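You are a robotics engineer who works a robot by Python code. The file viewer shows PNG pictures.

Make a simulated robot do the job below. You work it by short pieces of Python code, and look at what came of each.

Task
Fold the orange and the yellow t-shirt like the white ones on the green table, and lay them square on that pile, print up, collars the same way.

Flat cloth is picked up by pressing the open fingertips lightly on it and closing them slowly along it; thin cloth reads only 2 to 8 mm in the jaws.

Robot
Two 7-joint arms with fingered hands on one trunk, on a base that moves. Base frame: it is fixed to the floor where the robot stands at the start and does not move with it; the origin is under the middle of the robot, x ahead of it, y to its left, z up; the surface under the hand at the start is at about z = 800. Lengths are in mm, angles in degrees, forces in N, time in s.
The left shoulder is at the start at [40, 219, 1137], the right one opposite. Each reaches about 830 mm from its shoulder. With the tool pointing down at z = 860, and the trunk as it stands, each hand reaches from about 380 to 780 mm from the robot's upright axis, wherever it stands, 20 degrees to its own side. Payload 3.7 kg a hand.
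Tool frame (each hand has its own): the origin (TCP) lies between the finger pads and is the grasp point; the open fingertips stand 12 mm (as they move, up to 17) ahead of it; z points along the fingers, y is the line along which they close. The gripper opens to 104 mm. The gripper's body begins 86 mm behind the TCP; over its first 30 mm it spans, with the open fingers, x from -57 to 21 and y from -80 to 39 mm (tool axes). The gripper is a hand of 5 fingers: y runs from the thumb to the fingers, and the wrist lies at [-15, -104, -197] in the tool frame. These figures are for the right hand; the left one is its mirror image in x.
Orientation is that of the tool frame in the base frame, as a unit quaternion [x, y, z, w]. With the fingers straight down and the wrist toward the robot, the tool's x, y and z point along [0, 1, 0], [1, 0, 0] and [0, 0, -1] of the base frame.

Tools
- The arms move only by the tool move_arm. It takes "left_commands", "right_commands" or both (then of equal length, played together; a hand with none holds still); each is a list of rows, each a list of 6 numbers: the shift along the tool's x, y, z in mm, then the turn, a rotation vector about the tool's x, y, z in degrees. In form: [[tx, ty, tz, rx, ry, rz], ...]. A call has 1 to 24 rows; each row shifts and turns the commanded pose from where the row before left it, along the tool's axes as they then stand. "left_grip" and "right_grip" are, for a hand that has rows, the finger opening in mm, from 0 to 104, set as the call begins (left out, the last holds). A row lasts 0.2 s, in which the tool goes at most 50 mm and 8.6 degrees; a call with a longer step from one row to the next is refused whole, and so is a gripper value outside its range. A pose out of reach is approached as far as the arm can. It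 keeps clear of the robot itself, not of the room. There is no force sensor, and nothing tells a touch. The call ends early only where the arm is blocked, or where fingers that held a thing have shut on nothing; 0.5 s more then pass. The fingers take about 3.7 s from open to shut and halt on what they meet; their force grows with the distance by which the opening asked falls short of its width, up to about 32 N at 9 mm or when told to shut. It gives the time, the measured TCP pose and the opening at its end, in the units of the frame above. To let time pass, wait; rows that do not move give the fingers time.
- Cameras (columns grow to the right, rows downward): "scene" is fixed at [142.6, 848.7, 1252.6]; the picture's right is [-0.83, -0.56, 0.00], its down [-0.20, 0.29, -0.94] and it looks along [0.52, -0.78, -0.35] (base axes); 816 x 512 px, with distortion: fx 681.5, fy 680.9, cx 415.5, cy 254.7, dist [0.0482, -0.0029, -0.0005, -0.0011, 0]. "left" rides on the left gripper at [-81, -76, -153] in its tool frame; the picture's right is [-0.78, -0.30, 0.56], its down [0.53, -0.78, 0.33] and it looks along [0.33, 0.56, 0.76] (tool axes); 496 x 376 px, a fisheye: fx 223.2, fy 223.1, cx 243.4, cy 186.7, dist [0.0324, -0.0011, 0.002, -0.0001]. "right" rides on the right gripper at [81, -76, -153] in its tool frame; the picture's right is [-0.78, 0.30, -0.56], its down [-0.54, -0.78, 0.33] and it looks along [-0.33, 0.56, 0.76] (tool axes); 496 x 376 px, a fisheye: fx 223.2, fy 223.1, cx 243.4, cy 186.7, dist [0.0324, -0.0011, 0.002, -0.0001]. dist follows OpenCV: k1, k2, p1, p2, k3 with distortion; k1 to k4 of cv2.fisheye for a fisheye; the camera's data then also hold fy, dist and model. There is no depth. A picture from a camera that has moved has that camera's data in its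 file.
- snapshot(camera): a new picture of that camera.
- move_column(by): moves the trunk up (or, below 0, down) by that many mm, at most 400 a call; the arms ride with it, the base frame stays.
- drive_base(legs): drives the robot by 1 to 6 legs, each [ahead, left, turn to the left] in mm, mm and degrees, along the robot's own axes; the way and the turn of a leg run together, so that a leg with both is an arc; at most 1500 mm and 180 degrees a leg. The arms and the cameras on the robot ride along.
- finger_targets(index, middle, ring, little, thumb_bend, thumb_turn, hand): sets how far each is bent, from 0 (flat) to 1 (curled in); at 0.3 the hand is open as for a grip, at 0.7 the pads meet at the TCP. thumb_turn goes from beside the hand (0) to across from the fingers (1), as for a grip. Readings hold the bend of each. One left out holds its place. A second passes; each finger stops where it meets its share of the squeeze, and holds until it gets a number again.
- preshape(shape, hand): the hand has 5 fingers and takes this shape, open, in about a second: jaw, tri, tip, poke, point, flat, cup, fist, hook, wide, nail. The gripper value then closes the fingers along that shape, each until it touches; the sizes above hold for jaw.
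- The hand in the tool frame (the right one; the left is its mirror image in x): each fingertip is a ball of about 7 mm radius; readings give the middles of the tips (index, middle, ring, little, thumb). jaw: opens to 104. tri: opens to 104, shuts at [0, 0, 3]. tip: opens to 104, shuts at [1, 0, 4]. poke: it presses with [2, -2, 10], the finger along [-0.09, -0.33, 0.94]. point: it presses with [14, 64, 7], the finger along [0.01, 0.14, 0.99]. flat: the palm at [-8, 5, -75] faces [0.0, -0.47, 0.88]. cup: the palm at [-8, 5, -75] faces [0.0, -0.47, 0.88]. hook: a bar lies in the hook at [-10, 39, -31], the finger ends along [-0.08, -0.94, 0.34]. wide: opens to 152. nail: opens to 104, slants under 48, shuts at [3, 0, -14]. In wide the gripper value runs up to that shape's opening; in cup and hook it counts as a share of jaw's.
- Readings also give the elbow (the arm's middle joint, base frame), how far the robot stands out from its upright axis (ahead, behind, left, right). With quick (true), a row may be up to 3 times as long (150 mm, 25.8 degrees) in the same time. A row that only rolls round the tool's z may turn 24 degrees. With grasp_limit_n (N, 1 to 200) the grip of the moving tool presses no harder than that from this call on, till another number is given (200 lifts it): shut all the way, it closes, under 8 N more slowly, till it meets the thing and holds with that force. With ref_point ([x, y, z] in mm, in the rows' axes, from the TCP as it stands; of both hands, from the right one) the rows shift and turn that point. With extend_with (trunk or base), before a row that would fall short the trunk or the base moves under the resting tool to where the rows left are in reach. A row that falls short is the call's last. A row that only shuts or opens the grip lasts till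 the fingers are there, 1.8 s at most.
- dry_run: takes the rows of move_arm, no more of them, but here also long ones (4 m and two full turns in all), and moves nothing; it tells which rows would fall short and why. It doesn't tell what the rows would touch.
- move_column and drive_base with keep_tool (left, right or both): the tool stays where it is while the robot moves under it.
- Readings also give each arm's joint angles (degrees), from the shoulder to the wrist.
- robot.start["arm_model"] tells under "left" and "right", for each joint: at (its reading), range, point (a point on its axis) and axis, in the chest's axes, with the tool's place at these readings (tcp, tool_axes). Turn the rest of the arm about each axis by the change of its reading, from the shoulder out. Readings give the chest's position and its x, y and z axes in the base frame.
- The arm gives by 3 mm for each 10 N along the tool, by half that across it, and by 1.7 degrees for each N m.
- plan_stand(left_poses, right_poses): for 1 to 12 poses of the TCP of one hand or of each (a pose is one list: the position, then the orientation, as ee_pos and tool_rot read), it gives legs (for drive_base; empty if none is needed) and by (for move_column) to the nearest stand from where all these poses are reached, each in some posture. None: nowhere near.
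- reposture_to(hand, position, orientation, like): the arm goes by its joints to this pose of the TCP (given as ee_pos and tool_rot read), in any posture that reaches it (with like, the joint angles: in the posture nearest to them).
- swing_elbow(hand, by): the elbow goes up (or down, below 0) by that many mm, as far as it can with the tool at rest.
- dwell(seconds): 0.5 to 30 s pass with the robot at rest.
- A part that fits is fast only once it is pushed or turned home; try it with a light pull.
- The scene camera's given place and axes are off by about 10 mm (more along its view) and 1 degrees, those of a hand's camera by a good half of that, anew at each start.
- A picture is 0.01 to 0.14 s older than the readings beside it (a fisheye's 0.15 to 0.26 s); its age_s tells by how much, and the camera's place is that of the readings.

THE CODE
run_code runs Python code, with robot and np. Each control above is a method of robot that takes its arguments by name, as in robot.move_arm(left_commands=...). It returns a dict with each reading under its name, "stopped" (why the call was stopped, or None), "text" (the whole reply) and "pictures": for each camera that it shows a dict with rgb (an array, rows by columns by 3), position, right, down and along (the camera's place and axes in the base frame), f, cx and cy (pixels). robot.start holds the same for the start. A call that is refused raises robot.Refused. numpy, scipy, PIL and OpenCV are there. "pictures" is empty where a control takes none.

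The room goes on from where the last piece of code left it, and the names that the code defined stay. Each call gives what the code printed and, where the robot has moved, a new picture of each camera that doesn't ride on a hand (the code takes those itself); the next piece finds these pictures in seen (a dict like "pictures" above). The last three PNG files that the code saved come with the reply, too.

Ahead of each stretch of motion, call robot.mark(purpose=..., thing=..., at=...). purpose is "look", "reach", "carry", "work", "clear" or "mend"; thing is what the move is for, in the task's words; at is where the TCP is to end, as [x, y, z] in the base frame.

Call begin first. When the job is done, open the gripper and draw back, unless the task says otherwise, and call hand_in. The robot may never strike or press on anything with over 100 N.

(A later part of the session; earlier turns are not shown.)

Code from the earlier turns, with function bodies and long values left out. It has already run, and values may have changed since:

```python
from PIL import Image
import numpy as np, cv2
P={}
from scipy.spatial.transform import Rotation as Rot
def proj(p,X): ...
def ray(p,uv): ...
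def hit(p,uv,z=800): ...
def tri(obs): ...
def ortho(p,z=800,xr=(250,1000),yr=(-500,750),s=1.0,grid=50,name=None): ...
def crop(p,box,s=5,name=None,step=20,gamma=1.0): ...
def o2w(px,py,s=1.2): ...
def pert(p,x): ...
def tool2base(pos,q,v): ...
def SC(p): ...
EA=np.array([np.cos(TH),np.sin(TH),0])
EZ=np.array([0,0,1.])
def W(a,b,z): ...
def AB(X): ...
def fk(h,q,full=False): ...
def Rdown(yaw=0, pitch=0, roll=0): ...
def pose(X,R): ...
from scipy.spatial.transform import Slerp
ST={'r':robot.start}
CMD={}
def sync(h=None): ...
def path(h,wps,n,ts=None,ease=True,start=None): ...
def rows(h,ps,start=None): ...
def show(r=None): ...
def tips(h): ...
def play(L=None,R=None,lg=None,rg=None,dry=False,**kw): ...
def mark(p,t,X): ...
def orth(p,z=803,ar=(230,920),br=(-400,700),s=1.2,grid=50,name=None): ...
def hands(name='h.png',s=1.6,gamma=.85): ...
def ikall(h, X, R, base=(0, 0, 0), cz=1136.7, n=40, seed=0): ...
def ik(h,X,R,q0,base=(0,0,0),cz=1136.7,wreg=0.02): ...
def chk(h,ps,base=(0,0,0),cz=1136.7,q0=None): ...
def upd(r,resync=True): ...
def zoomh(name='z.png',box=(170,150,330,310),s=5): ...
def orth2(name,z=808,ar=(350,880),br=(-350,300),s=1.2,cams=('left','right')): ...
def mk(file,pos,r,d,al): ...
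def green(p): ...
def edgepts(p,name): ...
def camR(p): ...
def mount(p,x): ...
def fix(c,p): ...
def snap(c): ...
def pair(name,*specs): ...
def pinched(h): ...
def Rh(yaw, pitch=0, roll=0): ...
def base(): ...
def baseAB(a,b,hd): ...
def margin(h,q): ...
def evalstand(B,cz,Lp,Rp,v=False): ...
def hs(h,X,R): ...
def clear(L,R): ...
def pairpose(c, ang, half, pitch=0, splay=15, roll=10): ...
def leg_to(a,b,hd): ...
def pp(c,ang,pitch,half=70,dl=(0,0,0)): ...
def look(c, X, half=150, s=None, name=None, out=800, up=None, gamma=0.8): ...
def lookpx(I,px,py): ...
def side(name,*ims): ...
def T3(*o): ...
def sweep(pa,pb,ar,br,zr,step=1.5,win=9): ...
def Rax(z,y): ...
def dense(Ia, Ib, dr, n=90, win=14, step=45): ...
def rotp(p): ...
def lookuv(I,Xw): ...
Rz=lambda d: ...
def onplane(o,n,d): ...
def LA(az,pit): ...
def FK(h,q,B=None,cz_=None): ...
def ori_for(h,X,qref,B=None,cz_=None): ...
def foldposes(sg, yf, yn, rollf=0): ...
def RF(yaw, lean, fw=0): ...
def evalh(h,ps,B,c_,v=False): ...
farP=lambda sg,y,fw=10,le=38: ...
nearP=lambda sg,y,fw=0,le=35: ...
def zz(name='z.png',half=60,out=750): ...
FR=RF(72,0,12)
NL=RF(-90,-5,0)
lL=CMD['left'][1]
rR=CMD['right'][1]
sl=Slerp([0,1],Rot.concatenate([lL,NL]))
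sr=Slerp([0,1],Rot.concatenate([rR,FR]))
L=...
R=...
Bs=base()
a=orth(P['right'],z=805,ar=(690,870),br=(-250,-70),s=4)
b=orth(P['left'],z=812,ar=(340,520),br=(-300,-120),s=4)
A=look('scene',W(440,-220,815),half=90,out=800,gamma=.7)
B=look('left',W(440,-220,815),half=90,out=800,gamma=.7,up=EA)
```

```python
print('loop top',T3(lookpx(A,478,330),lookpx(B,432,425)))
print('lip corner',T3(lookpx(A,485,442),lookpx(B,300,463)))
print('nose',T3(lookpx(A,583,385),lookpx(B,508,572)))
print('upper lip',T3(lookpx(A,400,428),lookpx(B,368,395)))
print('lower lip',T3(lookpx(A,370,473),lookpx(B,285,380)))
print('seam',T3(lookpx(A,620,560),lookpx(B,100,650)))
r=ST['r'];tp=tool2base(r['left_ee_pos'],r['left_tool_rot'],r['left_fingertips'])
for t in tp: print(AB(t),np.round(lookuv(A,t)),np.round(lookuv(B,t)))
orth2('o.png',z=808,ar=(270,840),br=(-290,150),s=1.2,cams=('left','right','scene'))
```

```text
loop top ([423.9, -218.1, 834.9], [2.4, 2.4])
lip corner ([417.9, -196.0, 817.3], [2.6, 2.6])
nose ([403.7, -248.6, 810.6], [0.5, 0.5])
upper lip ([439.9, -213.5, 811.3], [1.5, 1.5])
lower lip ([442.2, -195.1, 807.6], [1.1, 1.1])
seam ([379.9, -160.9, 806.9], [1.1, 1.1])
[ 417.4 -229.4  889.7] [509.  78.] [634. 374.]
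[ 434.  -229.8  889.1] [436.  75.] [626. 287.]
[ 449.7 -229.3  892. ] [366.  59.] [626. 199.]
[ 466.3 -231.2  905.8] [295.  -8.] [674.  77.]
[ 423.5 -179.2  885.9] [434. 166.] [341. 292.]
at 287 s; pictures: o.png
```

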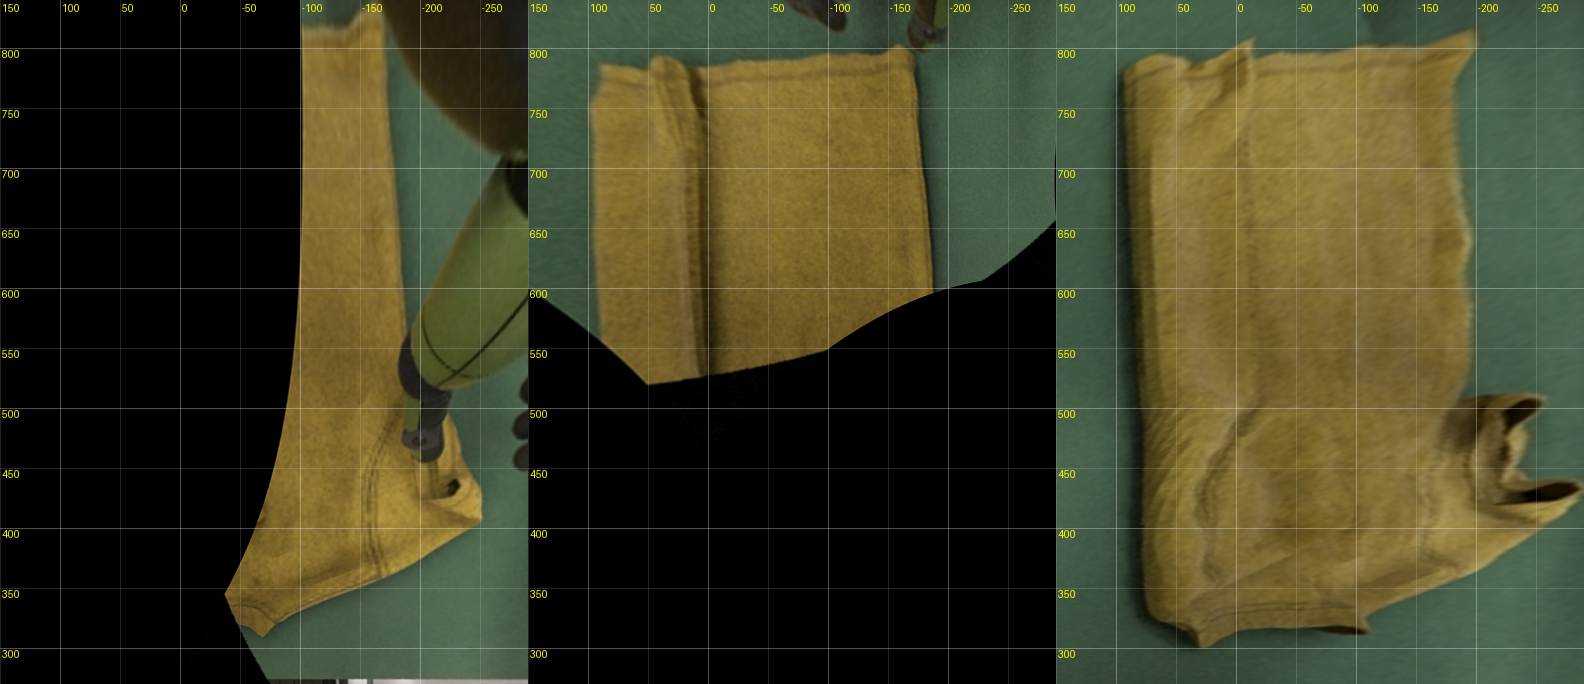

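```python
GRp=W(771,-159,807);GLp=W(419,-214,820)
L=path('left',[(W(420,-212,842),NL),(GLp,NL)],6,ts=[.6,1]);R=path('right',[(W(771,-159,828),FR),(GRp,FR)],6,ts=[.6,1])
mark('reach','yellow t-shirt, right hem corner and right sleeve',GRp)
play(L,R,lg=42,rg=34);tips('left');tips('right')
zz()
look(snap('scene'),W(420,-215,820),half=60,out=700,gamma=.7,name='a.png');
```

```text
t 288.2 stopped: None base [76.7, 7.5, 4.9] chest [80.8, 5.5, 1143.6] out [750.0, 360.0, 270.0, 320.0]
left [ 417.5 -213.1  820.4] err [-1.5  0.9  0.4] rot err [ 0.4 -0.1 -0.3] w 41.6 q [72.8, 0.0, -96.6, 89.9, 70.9, -42.1, 2.4] elb [ 420.4  198.4 1049.2]
right [ 772.6 -158.4  815.1] err [1.6 0.6 8.1] rot err [-0.   0.   0.2] w 34.9 q [75.2, 9.3, -72.1, 12.0, 112.4, -59.7, -89.1] elb [ 424.2 -252.6 1070. ]
left tool [[-6.7, 27.6, 3.7], [12.2, 28.2, 4.3], [27.0, 29.6, 0.6], [43.8, 30.6, -12.2], [-0.2, -28.6, 2.7]] bend [0.54, 0.54, 0.54, 0.54, 0.54, 1.0]
   ab [[410.7, -240.8, 818.9], [429.6, -241.6, 818.4], [444.4, -242.7, 822.2], [461.1, -242.8, 835.1], [417.5, -184.8, 815.4]]
right tool [[6.1, 24.0, 3.7], [-11.0, 23.9, 4.1], [-28.4, 25.2, 1.1], [-43.0, 26.9, -11.9], [0.4, -24.6, 3.3]] bend [0.57, 0.57, 0.56, 0.57, 0.56, 1.0]
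   ab [[774.8, -133.7, 811.8], [790.8, -139.0, 814.8], [806.8, -143.1, 821.2], [818.2, -146.0, 836.9], [765.5, -181.7, 810.2]]
at 288 s; pictures: scene, z.png, a.png
```

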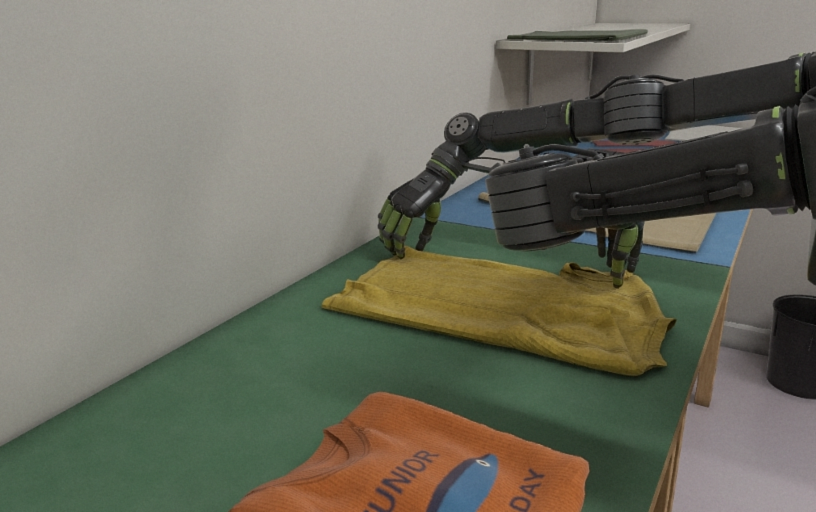

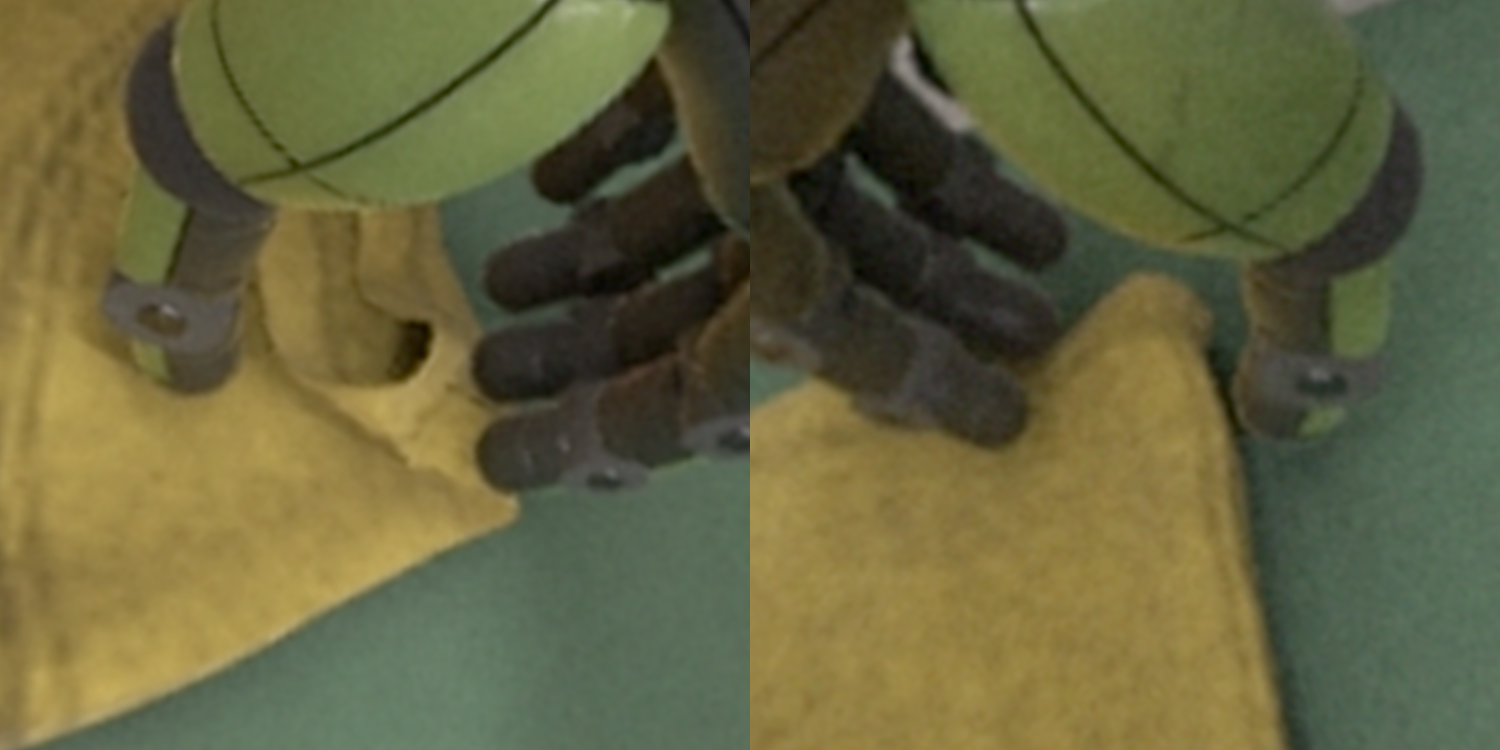

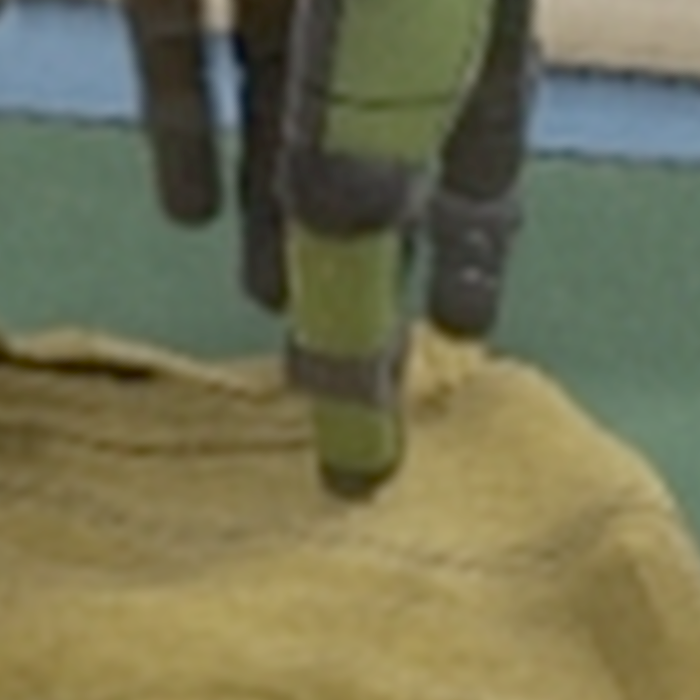

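```python
y=FR.apply([0,1,0]);y[2]=0
G1=GRp+W(-2,0,4)
R=[(G1,FR)]+path('right',[(G1+y*15+EZ*.5,FR)],5,ease=False,start=(G1,FR));R+=[R[-1]]*2
L=path('left',[(W(422,-213,819),NL),(W(422,-211,821),NL)],6,ts=[.35,1],ease=False);L+=[L[-1]]*2
play(L,R,lg=0,rg=0,grasp_limit_n=11);tips('left');tips('right');print(pinched('left'),pinched('right'))
zz();hands('h.png')
```

```text
t 290.8 stopped: None base [76.7, 7.5, 4.9] chest [80.8, 5.8, 1144.9] out [750.0, 350.0, 270.0, 310.0]
left [ 420.6 -209.6  821.3] err [-1.4  1.4  0.3] rot err [ 0.4 -0.1 -0.3] w 0.0 q [72.8, 0.5, -96.5, 89.8, 71.5, -42.0, 1.5] elb [ 420.7  201.4 1050. ]
right [ 774.3 -143.7  819.3] err [0.8 1.  7.8] rot err [-0.1  0.1  0.2] w 0.0 q [76.0, 6.0, -70.2, 7.7, 110.7, -60.1, -90.0] elb [ 426.9 -233.9 1076.1]
left tool [[-7.6, -0.7, 3.5], [11.2, 1.0, 5.2], [28.9, -1.2, 0.7], [43.2, 1.5, -12.3], [0.9, -6.7, 4.1]] bend [0.71, 0.71, 0.72, 0.72, 0.7, 1.0]
   ab [[413.0, -209.2, 817.7], [431.8, -211.1, 816.2], [449.5, -208.6, 820.6], [463.8, -210.3, 833.8], [421.6, -203.3, 816.7]]
right tool [[6.5, 4.1, 4.7], [-10.2, 1.6, 4.4], [-28.0, -0.4, 0.0], [-42.5, 0.5, -11.6], [0.3, -6.5, 3.8]] bend [0.69, 0.71, 0.72, 0.72, 0.7, 1.0]
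   ab [[770.4, -137.8, 813.7], [785.2, -145.3, 817.1], [800.3, -152.6, 824.8], [811.6, -156.2, 839.1], [772.9, -149.8, 815.1]]
(np.float64(6.0), np.float64(7.7)) (np.float64(10.6), np.float64(8.1))
at 291 s; pictures: scene, z.png, h.png
```

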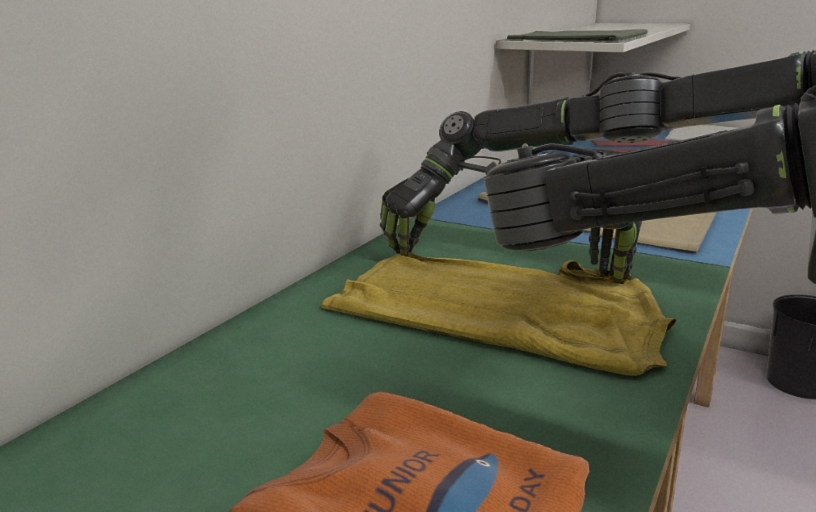

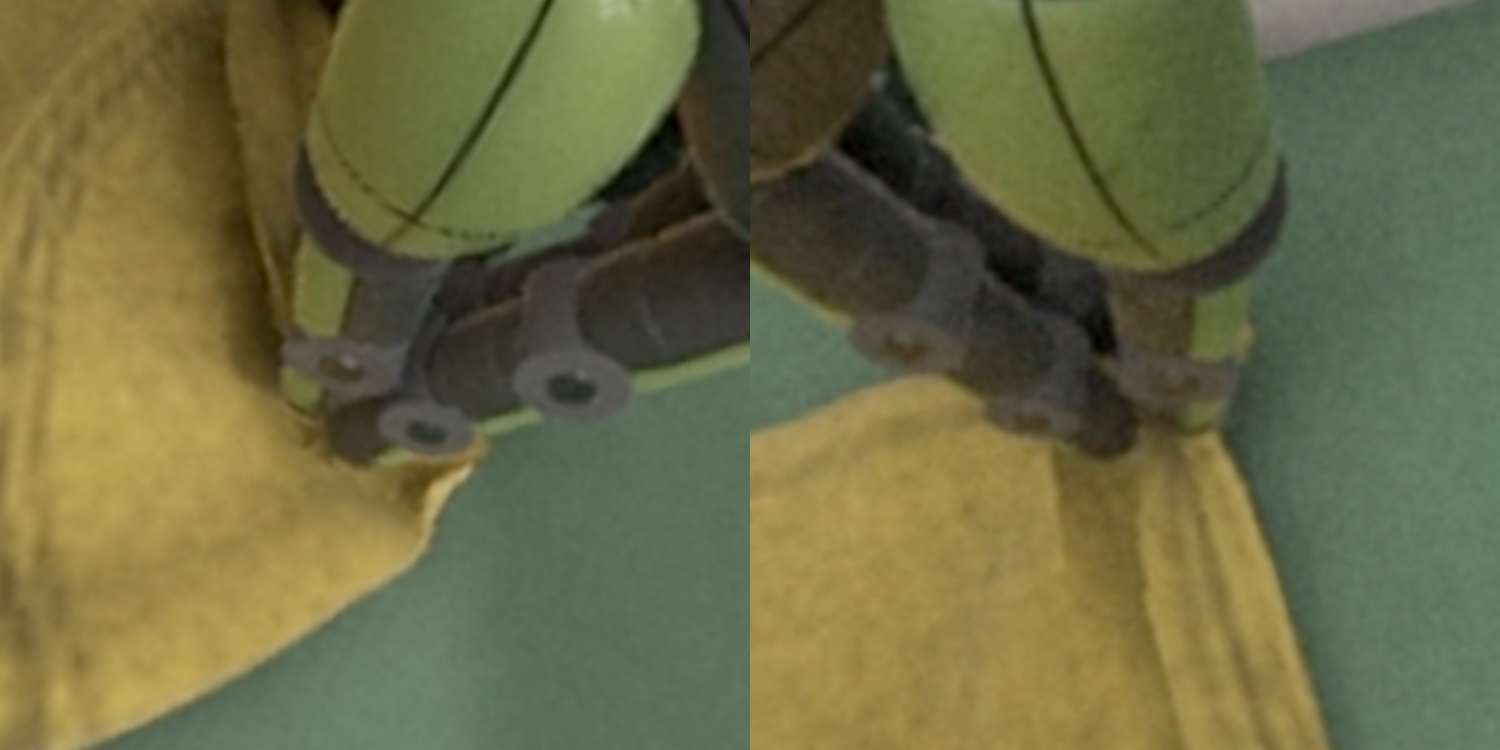

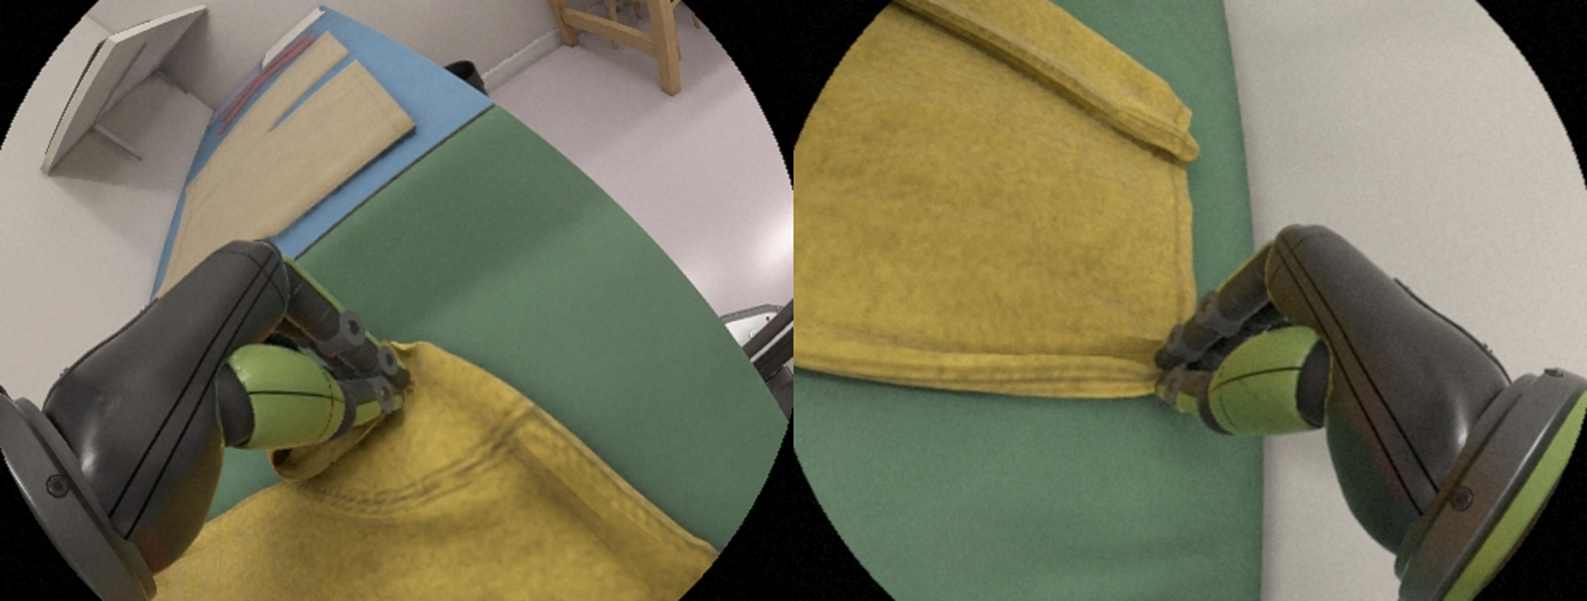

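```python
def seg(p,a,b):
    t=np.clip((p-a)@(b-a)/((b-a)@(b-a)),0,1);return np.linalg.norm(p-a-t*(b-a))
def armclear(hf,Pf,hn,Pn,c_=1145):
    q=np.array(ST['r'][hf+'_joint angles']);o=[];B_=base()
    for (X,R_),(Xn,Rn) in zip(Pf,Pn):
        q,e,el=ik(hf,X,R_,q,B_,c_);wr=X+R_.apply([-15 if hf=='right' else 15,-104,-197])
        sh=W(120,-219 if hf=='right' else 219,c_)
        S,rr=hs(hn,Xn,Rn)
        o.append((int(min(min(np.linalg.norm(s-el)-75,seg(s,el,wr)-52,seg(s,sh,el)-55)-r_ for s,r_ in zip(S,rr))),int(q[3])))
    return o
Rw=[(W(768,-138,838),RF(72,-4,14)),(W(766,-118,856),RF(72,-15,17)),(W(766,-98,852),RF(72,-26,19)),(W(766,-86,842),RF(72,-33,21))]
Lw=[(W(420,-190,846),RF(-90,-14,0)),(W(418,-135,882),RF(-90,-24,0)),(W(416,-80,888),RF(-90,-30,0)),(W(414,-42,870),RF(-90,-34,0))]
ts=[.27,.55,.8,1]
L=path('left',Lw,15,ts);R=path('right',Rw,15,ts)
print(armclear('right',[CMD['right']]+R,'left',[CMD['left']]+L));print(clear(L,R))
play(L,R,dry=True)
```

```text
[(33, 7), (36, 8), (39, 17), (47, 25), (56, 30), (63, 34), (66, 38), (72, 40), (80, 42), (87, 42), (94, 42), (101, 41), (106, 41), (112, 40), (117, 39), (120, 39)]
[125, 123, 122, 121, 119, 118, 118, 118, 119, 118, 117, 116, 116, 117, 117]
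left_commands 15 max step 19.6 2.6
right_commands 15 max step 8.1 3.3
every row is in reach
left fingertips at the last pose, as now bent (base frame): [[409.0, -7.0, 868.0], [427.0, -7.0, 867.0], [444.0, -2.0, 869.0], [458.0, 5.0, 881.0], [416.0, -1.0, 864.0]]
right fingertips at the last pose, as now bent (base frame): [[768.0, -15.0, 842.0], [783.0, -17.0, 851.0], [795.0, -16.0, 863.0], [804.0, -9.0, 879.0], [770.0, -24.0, 850.0]]
at 291 s; pictures: scene
```

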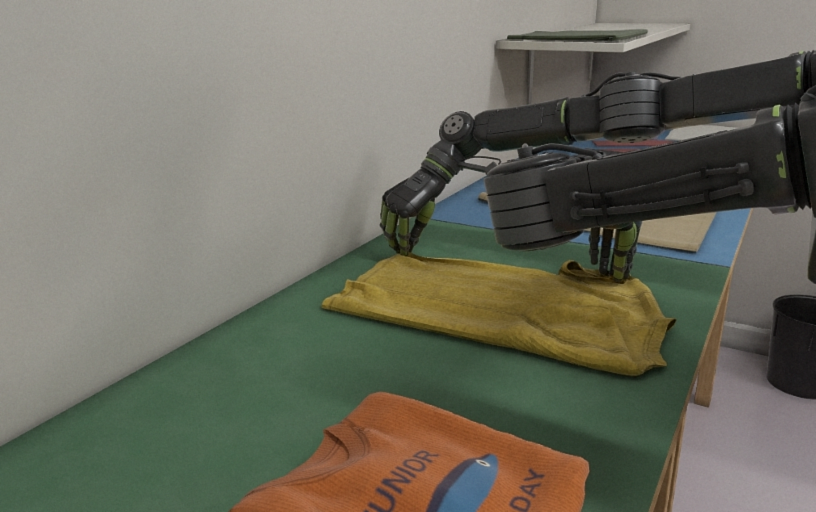

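```python
mark('work','yellow t-shirt, fold the right side in',W(766,-65,832))
play(L[:4],R[:4]);print(pinched('left'),pinched('right'))
zz();hands('h.png')
```

```text
t 292.7 stopped: None base [76.7, 7.5, 4.9] chest [80.9, 5.9, 1145.4] out [740.0, 350.0, 300.0, 360.0]
left [ 419.4 -190.9  843. ] err [-0.8  1.5 -0.7] rot err [ 0.4  0.1 -0.3] w 0.0 q [70.8, 8.8, -94.0, 97.9, 69.8, -36.1, 0.4] elb [ 416.5  246.8 1040.9]
right [ 768.7 -137.8  845.5] err [0.4 1.  9.2] rot err [0.  0.3 0.1] w 0.0 q [75.2, 17.0, -73.7, 35.0, 101.1, -55.4, -71.0] elb [ 417.6 -294.3 1073. ]
(np.float64(6.0), np.float64(7.7)) (np.float64(10.6), np.float64(8.1))
at 293 s; pictures: scene, z.png, h.png
```

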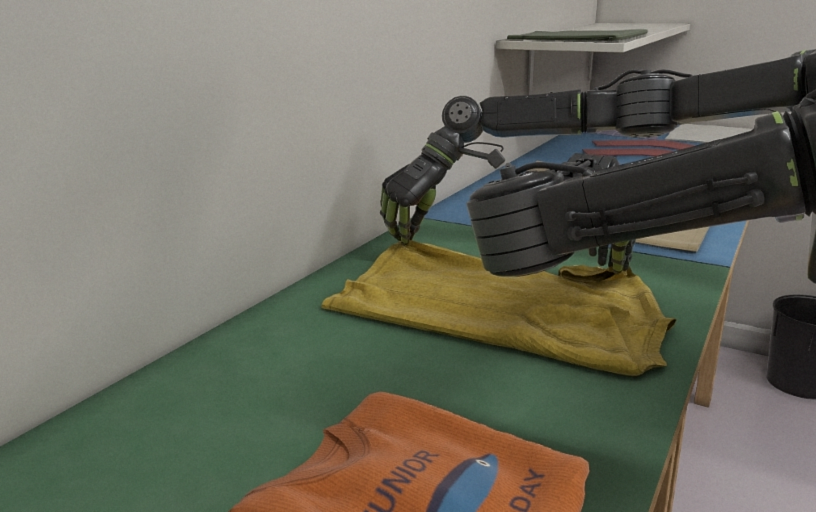

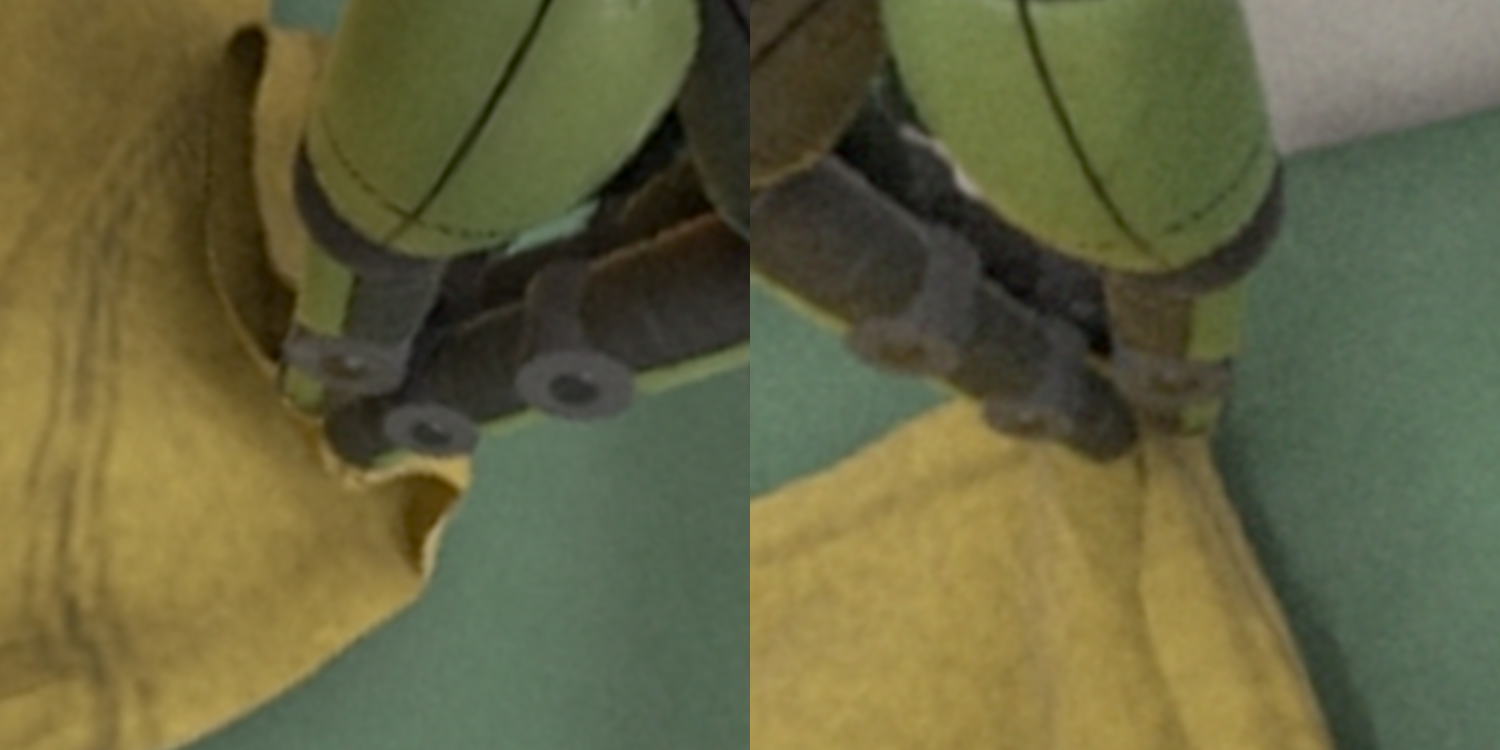

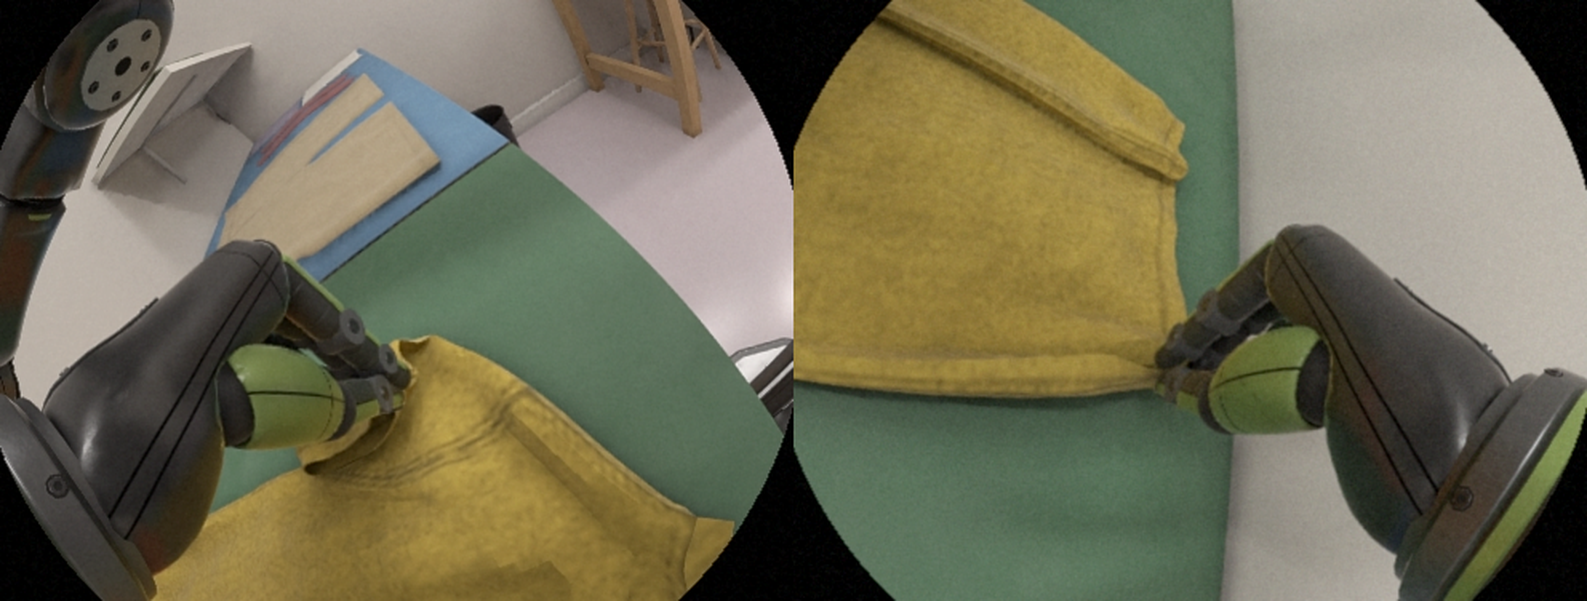

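```python
CMD['right']=(CMD['right'][0]+EZ*9,CMD['right'][1])
R2=path('right',Rw[1:],11,[.38,.72,1],ease=False)
play(L[4:],R2);print(pinched('left'),pinched('right'))
hands('h.png');snap('scene')
orth2('o.png',z=809,ar=(270,840),br=(-260,150),s=1.28,cams=('left','right','scene'))
```

```text
t 296.2 stopped: None base [76.8, 7.5, 4.9] chest [80.4, 7.8, 1145.2] out [740.0, 350.0, 490.0, 300.0]
left [413.6 -40.9 870.6] err [-0.4  1.1  0.6] rot err [ 0.6  0.1 -0.1] w 0.0 q [55.3, 44.1, -82.3, 116.2, 108.4, -23.7, -51.9] elb [ 318.2  425.6 1010. ]
right [766.1 -84.9 840.9] err [ 0.1  1.1 -1.1] rot err [ 0.1 -0.1 -0. ] w 0.0 q [82.2, 5.6, -95.9, 41.7, 76.4, -54.0, -45.4] elb [ 432.2 -231.4 1099.9]
(np.float64(3.8999999999999995), np.float64(5.6)) (np.float64(11.2), np.float64(7.9))
at 296 s; pictures: scene, h.png, o.png
```

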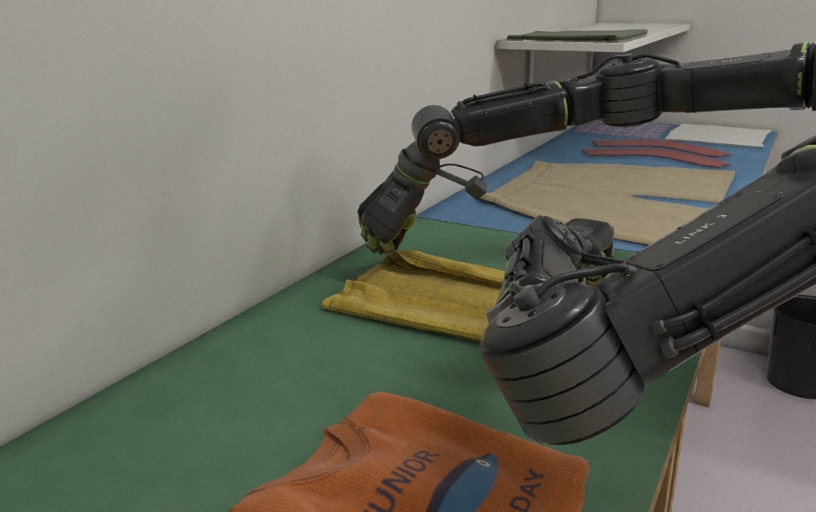

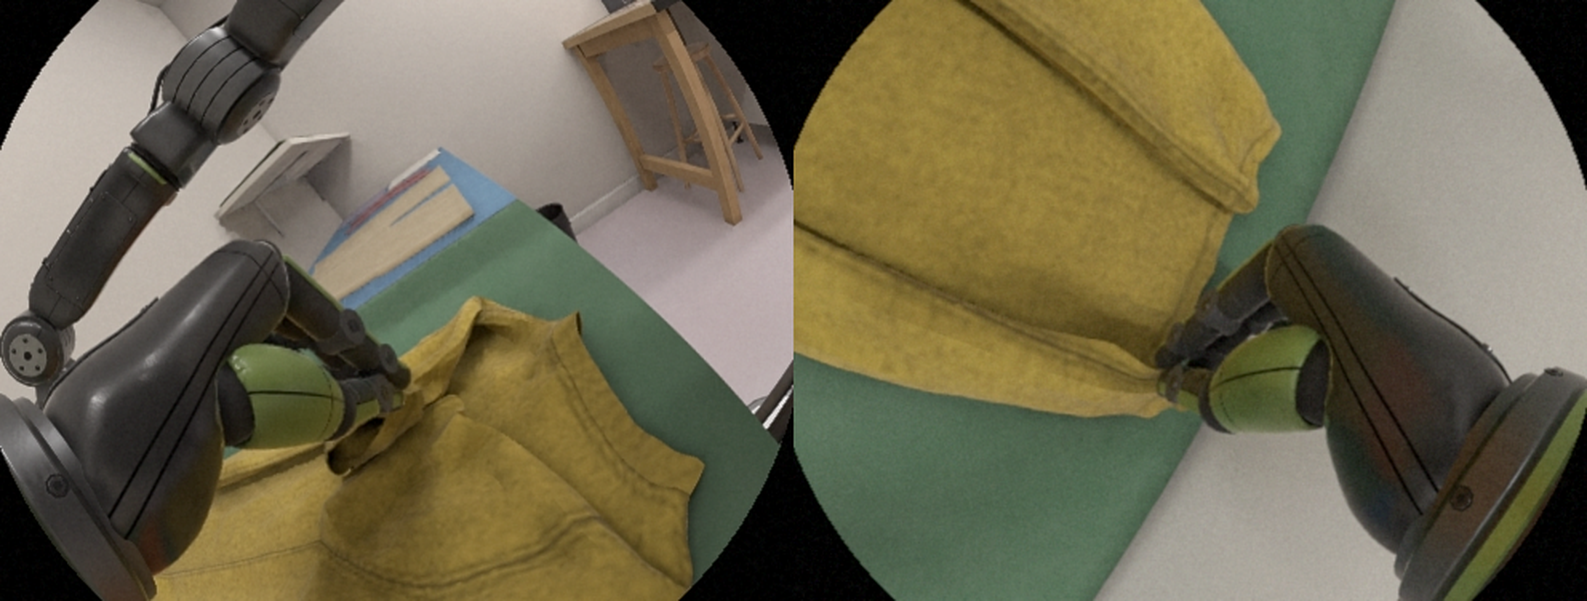

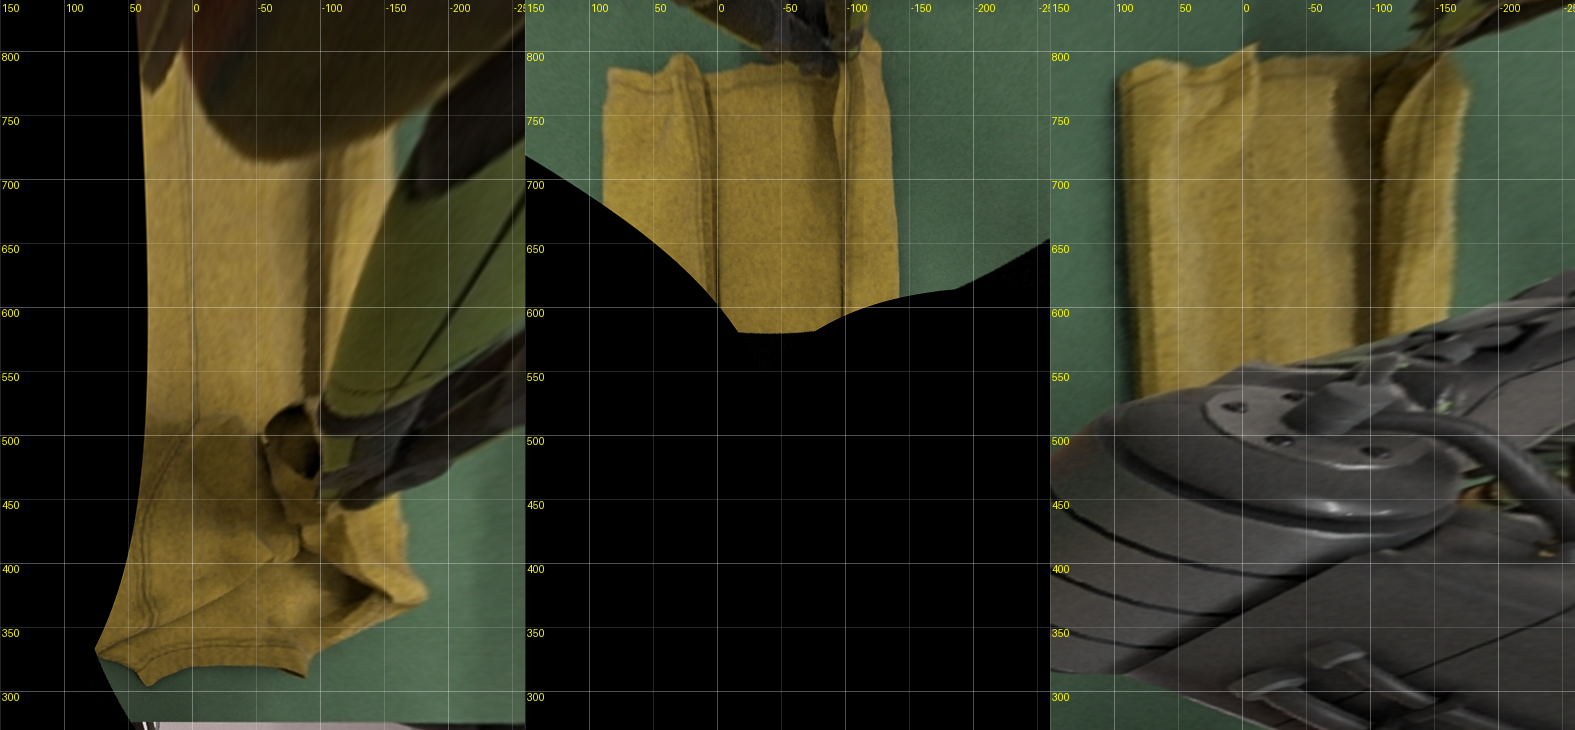

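```python
L=path('left',[(W(413,-10,860),RF(-90,-34,0)),(W(412,18,842),RF(-90,-34,0))],6);R=path('right',[(W(766,-66,838),RF(72,-37,21)),(W(766,-50,832),RF(72,-40,21))],6)
chk('left',L[-1:],base(),1145);print(armclear('right',R,'left',L))
t=robot.dry_run(left_commands=rows('left',L),right_commands=rows('right',R))['text'];print(t[:100])
if 'every row' in t:
    play(L,R);print(pinched('left'),pinched('right'))
    hands('h.png');snap('scene')
    orth2('o.png',z=812,ar=(270,840),br=(-260,150),s=1.28,cams=('left','right','scene'))
```

```text
left [412.  18. 842.] [ 38.  51. -66. 114. 117. -34. -69.] err 0.0 elbow [259. 453. 982.]
[(127, 37), (128, 35), (129, 32), (129, 28), (129, 22), (128, 19)]
every row is in reach
left fingertips at the last pose, as now bent (base frame): [[402.0, 53.0, 840
t 298.4 stopped: None base [76.8, 7.5, 4.9] chest [79.9, 8.3, 1145.3] out [740.0, 350.0, 530.0, 280.0]
left [412.1  18.7 843.3] err [0.1 0.7 1.3] rot err [ 0.1 -0.1 -0.3] w 0.0 q [44.1, 52.1, -73.3, 114.5, 121.5, -31.1, -72.0] elb [267.8 457.  998.9]
right [765.8 -48.2 832. ] err [-0.2  1.8  0. ] rot err [-0.2 -0.2  0.2] w 0.0 q [80.6, -8.0, -97.7, 24.9, 74.1, -56.5, -49.0] elb [ 423.9 -156.4 1091.9]
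(np.float64(3.8999999999999995), np.float64(5.6)) (np.float64(11.2), np.float64(7.9))
at 298 s; pictures: scene, h.png, o.png
```

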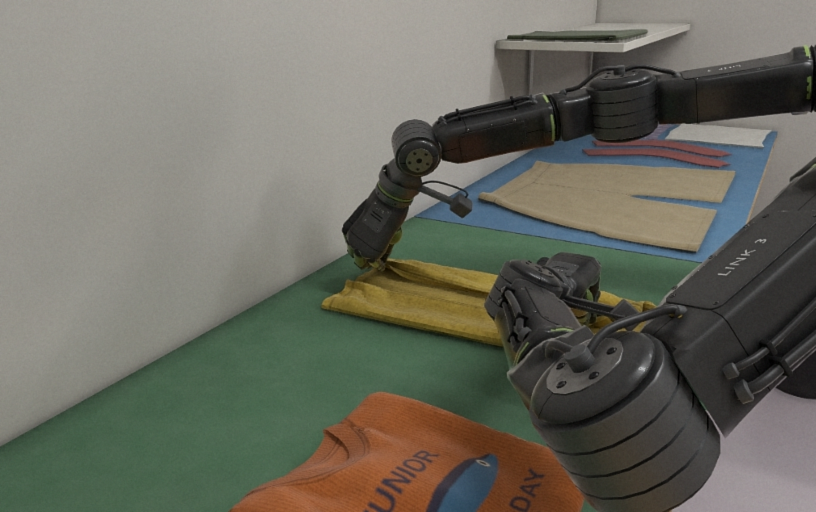

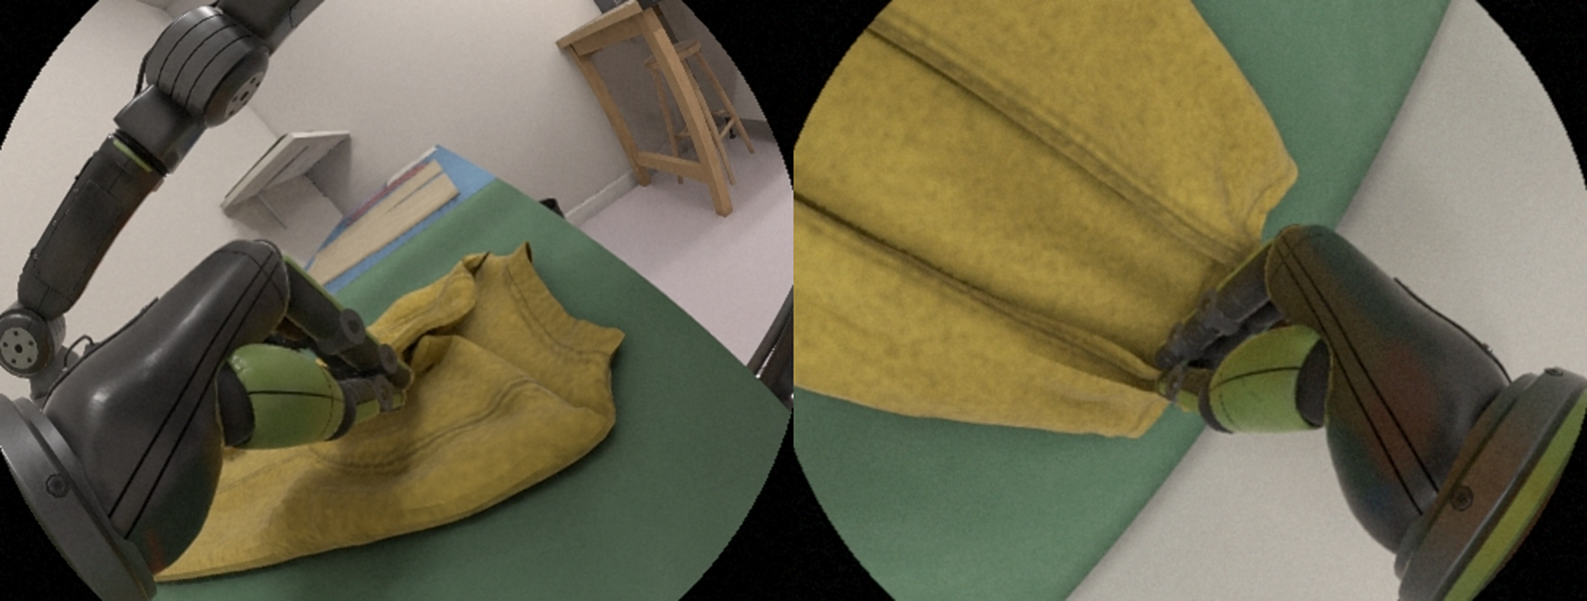

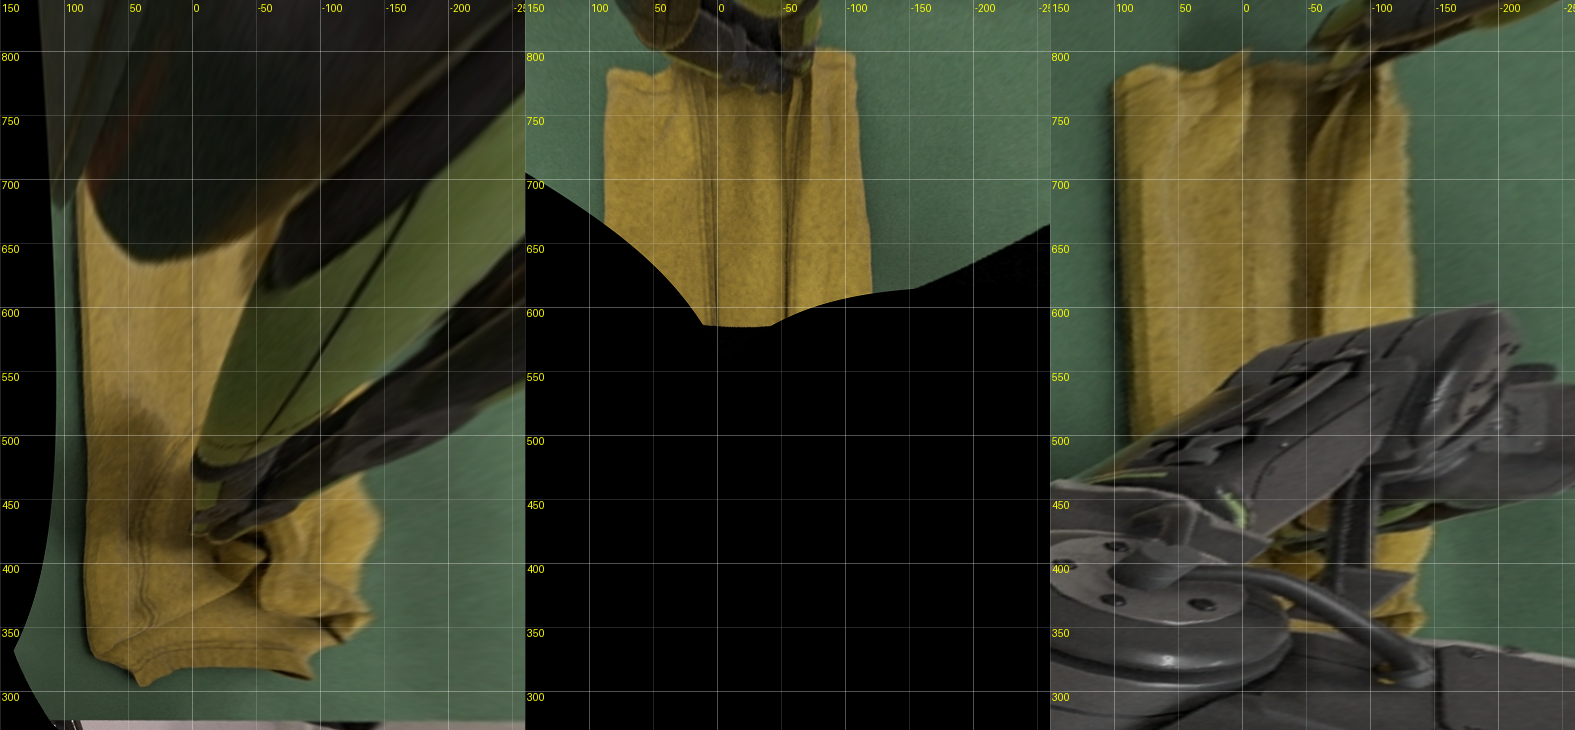

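```python
A=look('scene',W(390,-60,825),half=90,out=800,gamma=.7);B=look('left',W(390,-60,825),half=90,out=800,gamma=.7);side('ab.png',A,B)
```

```text
at 298 s; pictures: ab.png
```

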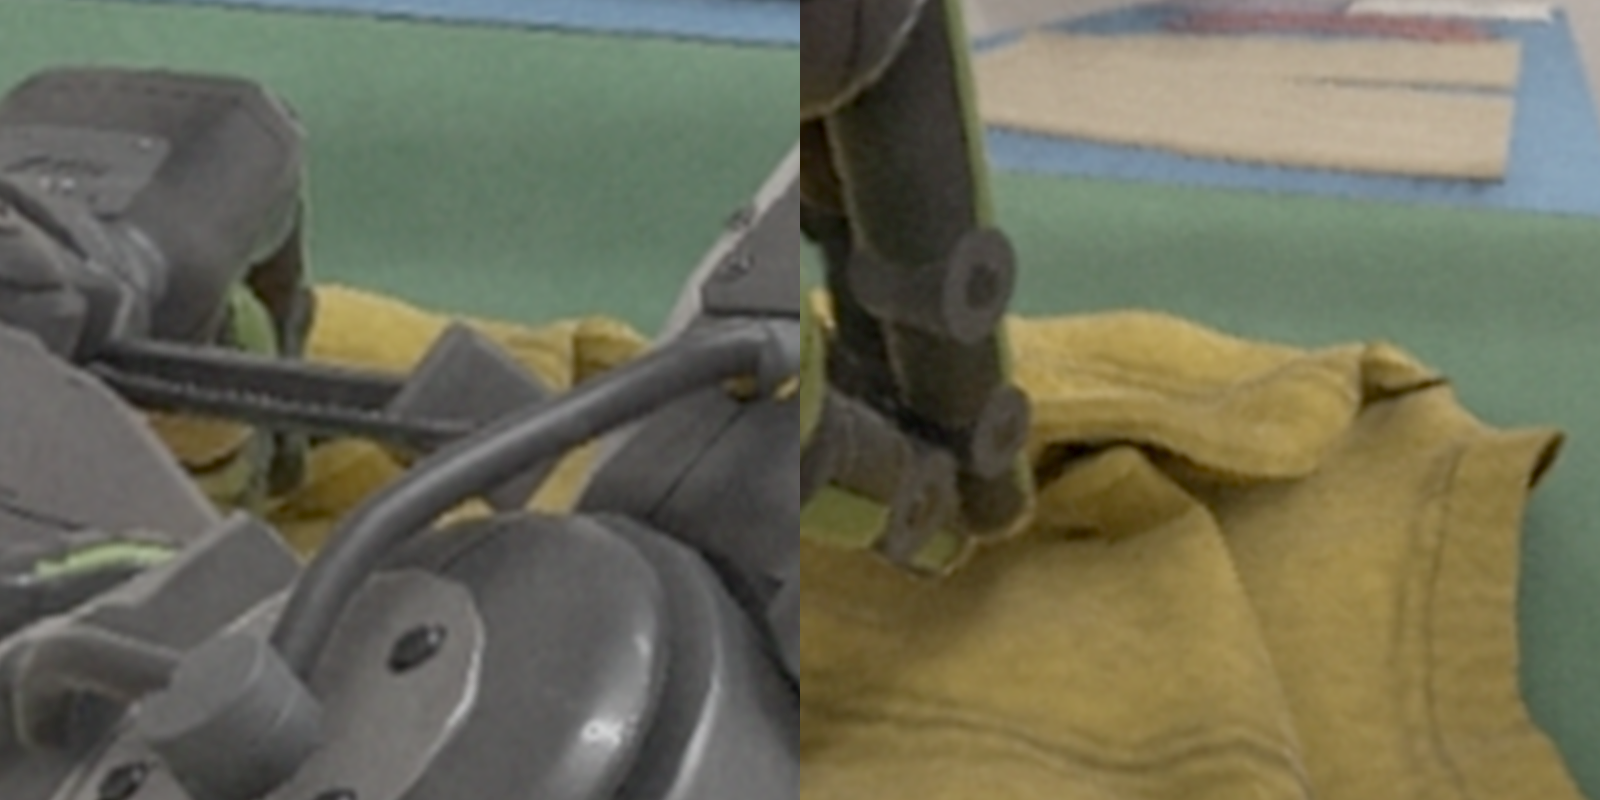

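```python
HL,HR=pairpose((768,-10,872),0,69)
sl=Slerp([0,1],Rot.concatenate([CMD['left'][1],HL[1]]));sr=Slerp([0,1],Rot.concatenate([CMD['right'][1],HR[1]]))
L=[CMD['left']]*3+path('left',[(W(412,38,866),sl(.06)),(W(490,85,925),sl(.35)),(W(650,95,925),sl(.8)),HL],20,ts=[.15,.42,.72,1])
R=[CMD['right']]*3+path('right',[(W(760,-30,852),sr(.08)),(W(755,-55,895),sr(.5)),(W(762,-80,895),sr(.9)),HR],20,ts=[.15,.42,.72,1])
print(clear(L,R));print(armclear('right',R,'left',L))
chk('left',L[3::4],base(),1145)
t=robot.dry_run(left_commands=rows('left',L),right_commands=rows('right',R))['text'];print(t[:300])
for h,p_ in(('left',L),('right',R)):
    v=np.array(rows(h,p_));print(np.linalg.norm(v[:,:3],axis=1).max(),np.linalg.norm(v[:,3:],axis=1).max())
```

```text
[125, 125, 125, 124, 122, 121, 121, 118, 111, 104, 99, 96, 93, 92, 95, 101, 108, 111, 92, 68, 45, 29, 21]
[(129, 19), (128, 19), (128, 19), (127, 18), (126, 18), (128, 19), (135, 22), (145, 27), (155, 32), (163, 36), (169, 39), (173, 42), (174, 43), (174, 45), (177, 46), (182, 48), (187, 49), (184, 49), (163, 49), (143, 48), (123, 48), (109, 48), (102, 48)]
left [411.5  21.1 845.9] [ 39.  52. -67. 115. 117. -34. -68.] err 0.0 elbow [258. 456. 987.]
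left [424.2  53.8 887.2] [ 43.  60. -65. 123. 108. -30. -46.] err 0.0 elbow [ 245.  485. 1025.]
left [502.7  87.5 925. ] [ 54.  59. -64. 118.  91. -36. -11.] err 0.0 elbow [ 268.  483. 1051.]
left [622.9  96.3 925. ] [ 65.  45. -66.  99.  72. -50.  19.] err 0.0 elbow [ 339.  429. 1055.]
left [722.6  79.5 903. ] [ 72.  26. -70.  70.  66. -55.  24.] err 0.0 elbow [ 399.  343. 1065.]
every row is in reach
left fingertips at the last pose, as now bent (base frame): [[759.0, 119.0, 872.0], [763.0, 136.0, 867.0], [764.0, 154.0, 868.0], [769.0, 170.0, 878.0], [755.0, 128.0, 869.0]]
right fingertips at the last pose, as now bent (base frame): [[774.0, -1.0, 868.0], [777.0, -18.0, 865
32.06251204436215 6.409956546062582
12.774495905004684 6.996666691242414
at 298 s; pictures: scene
```

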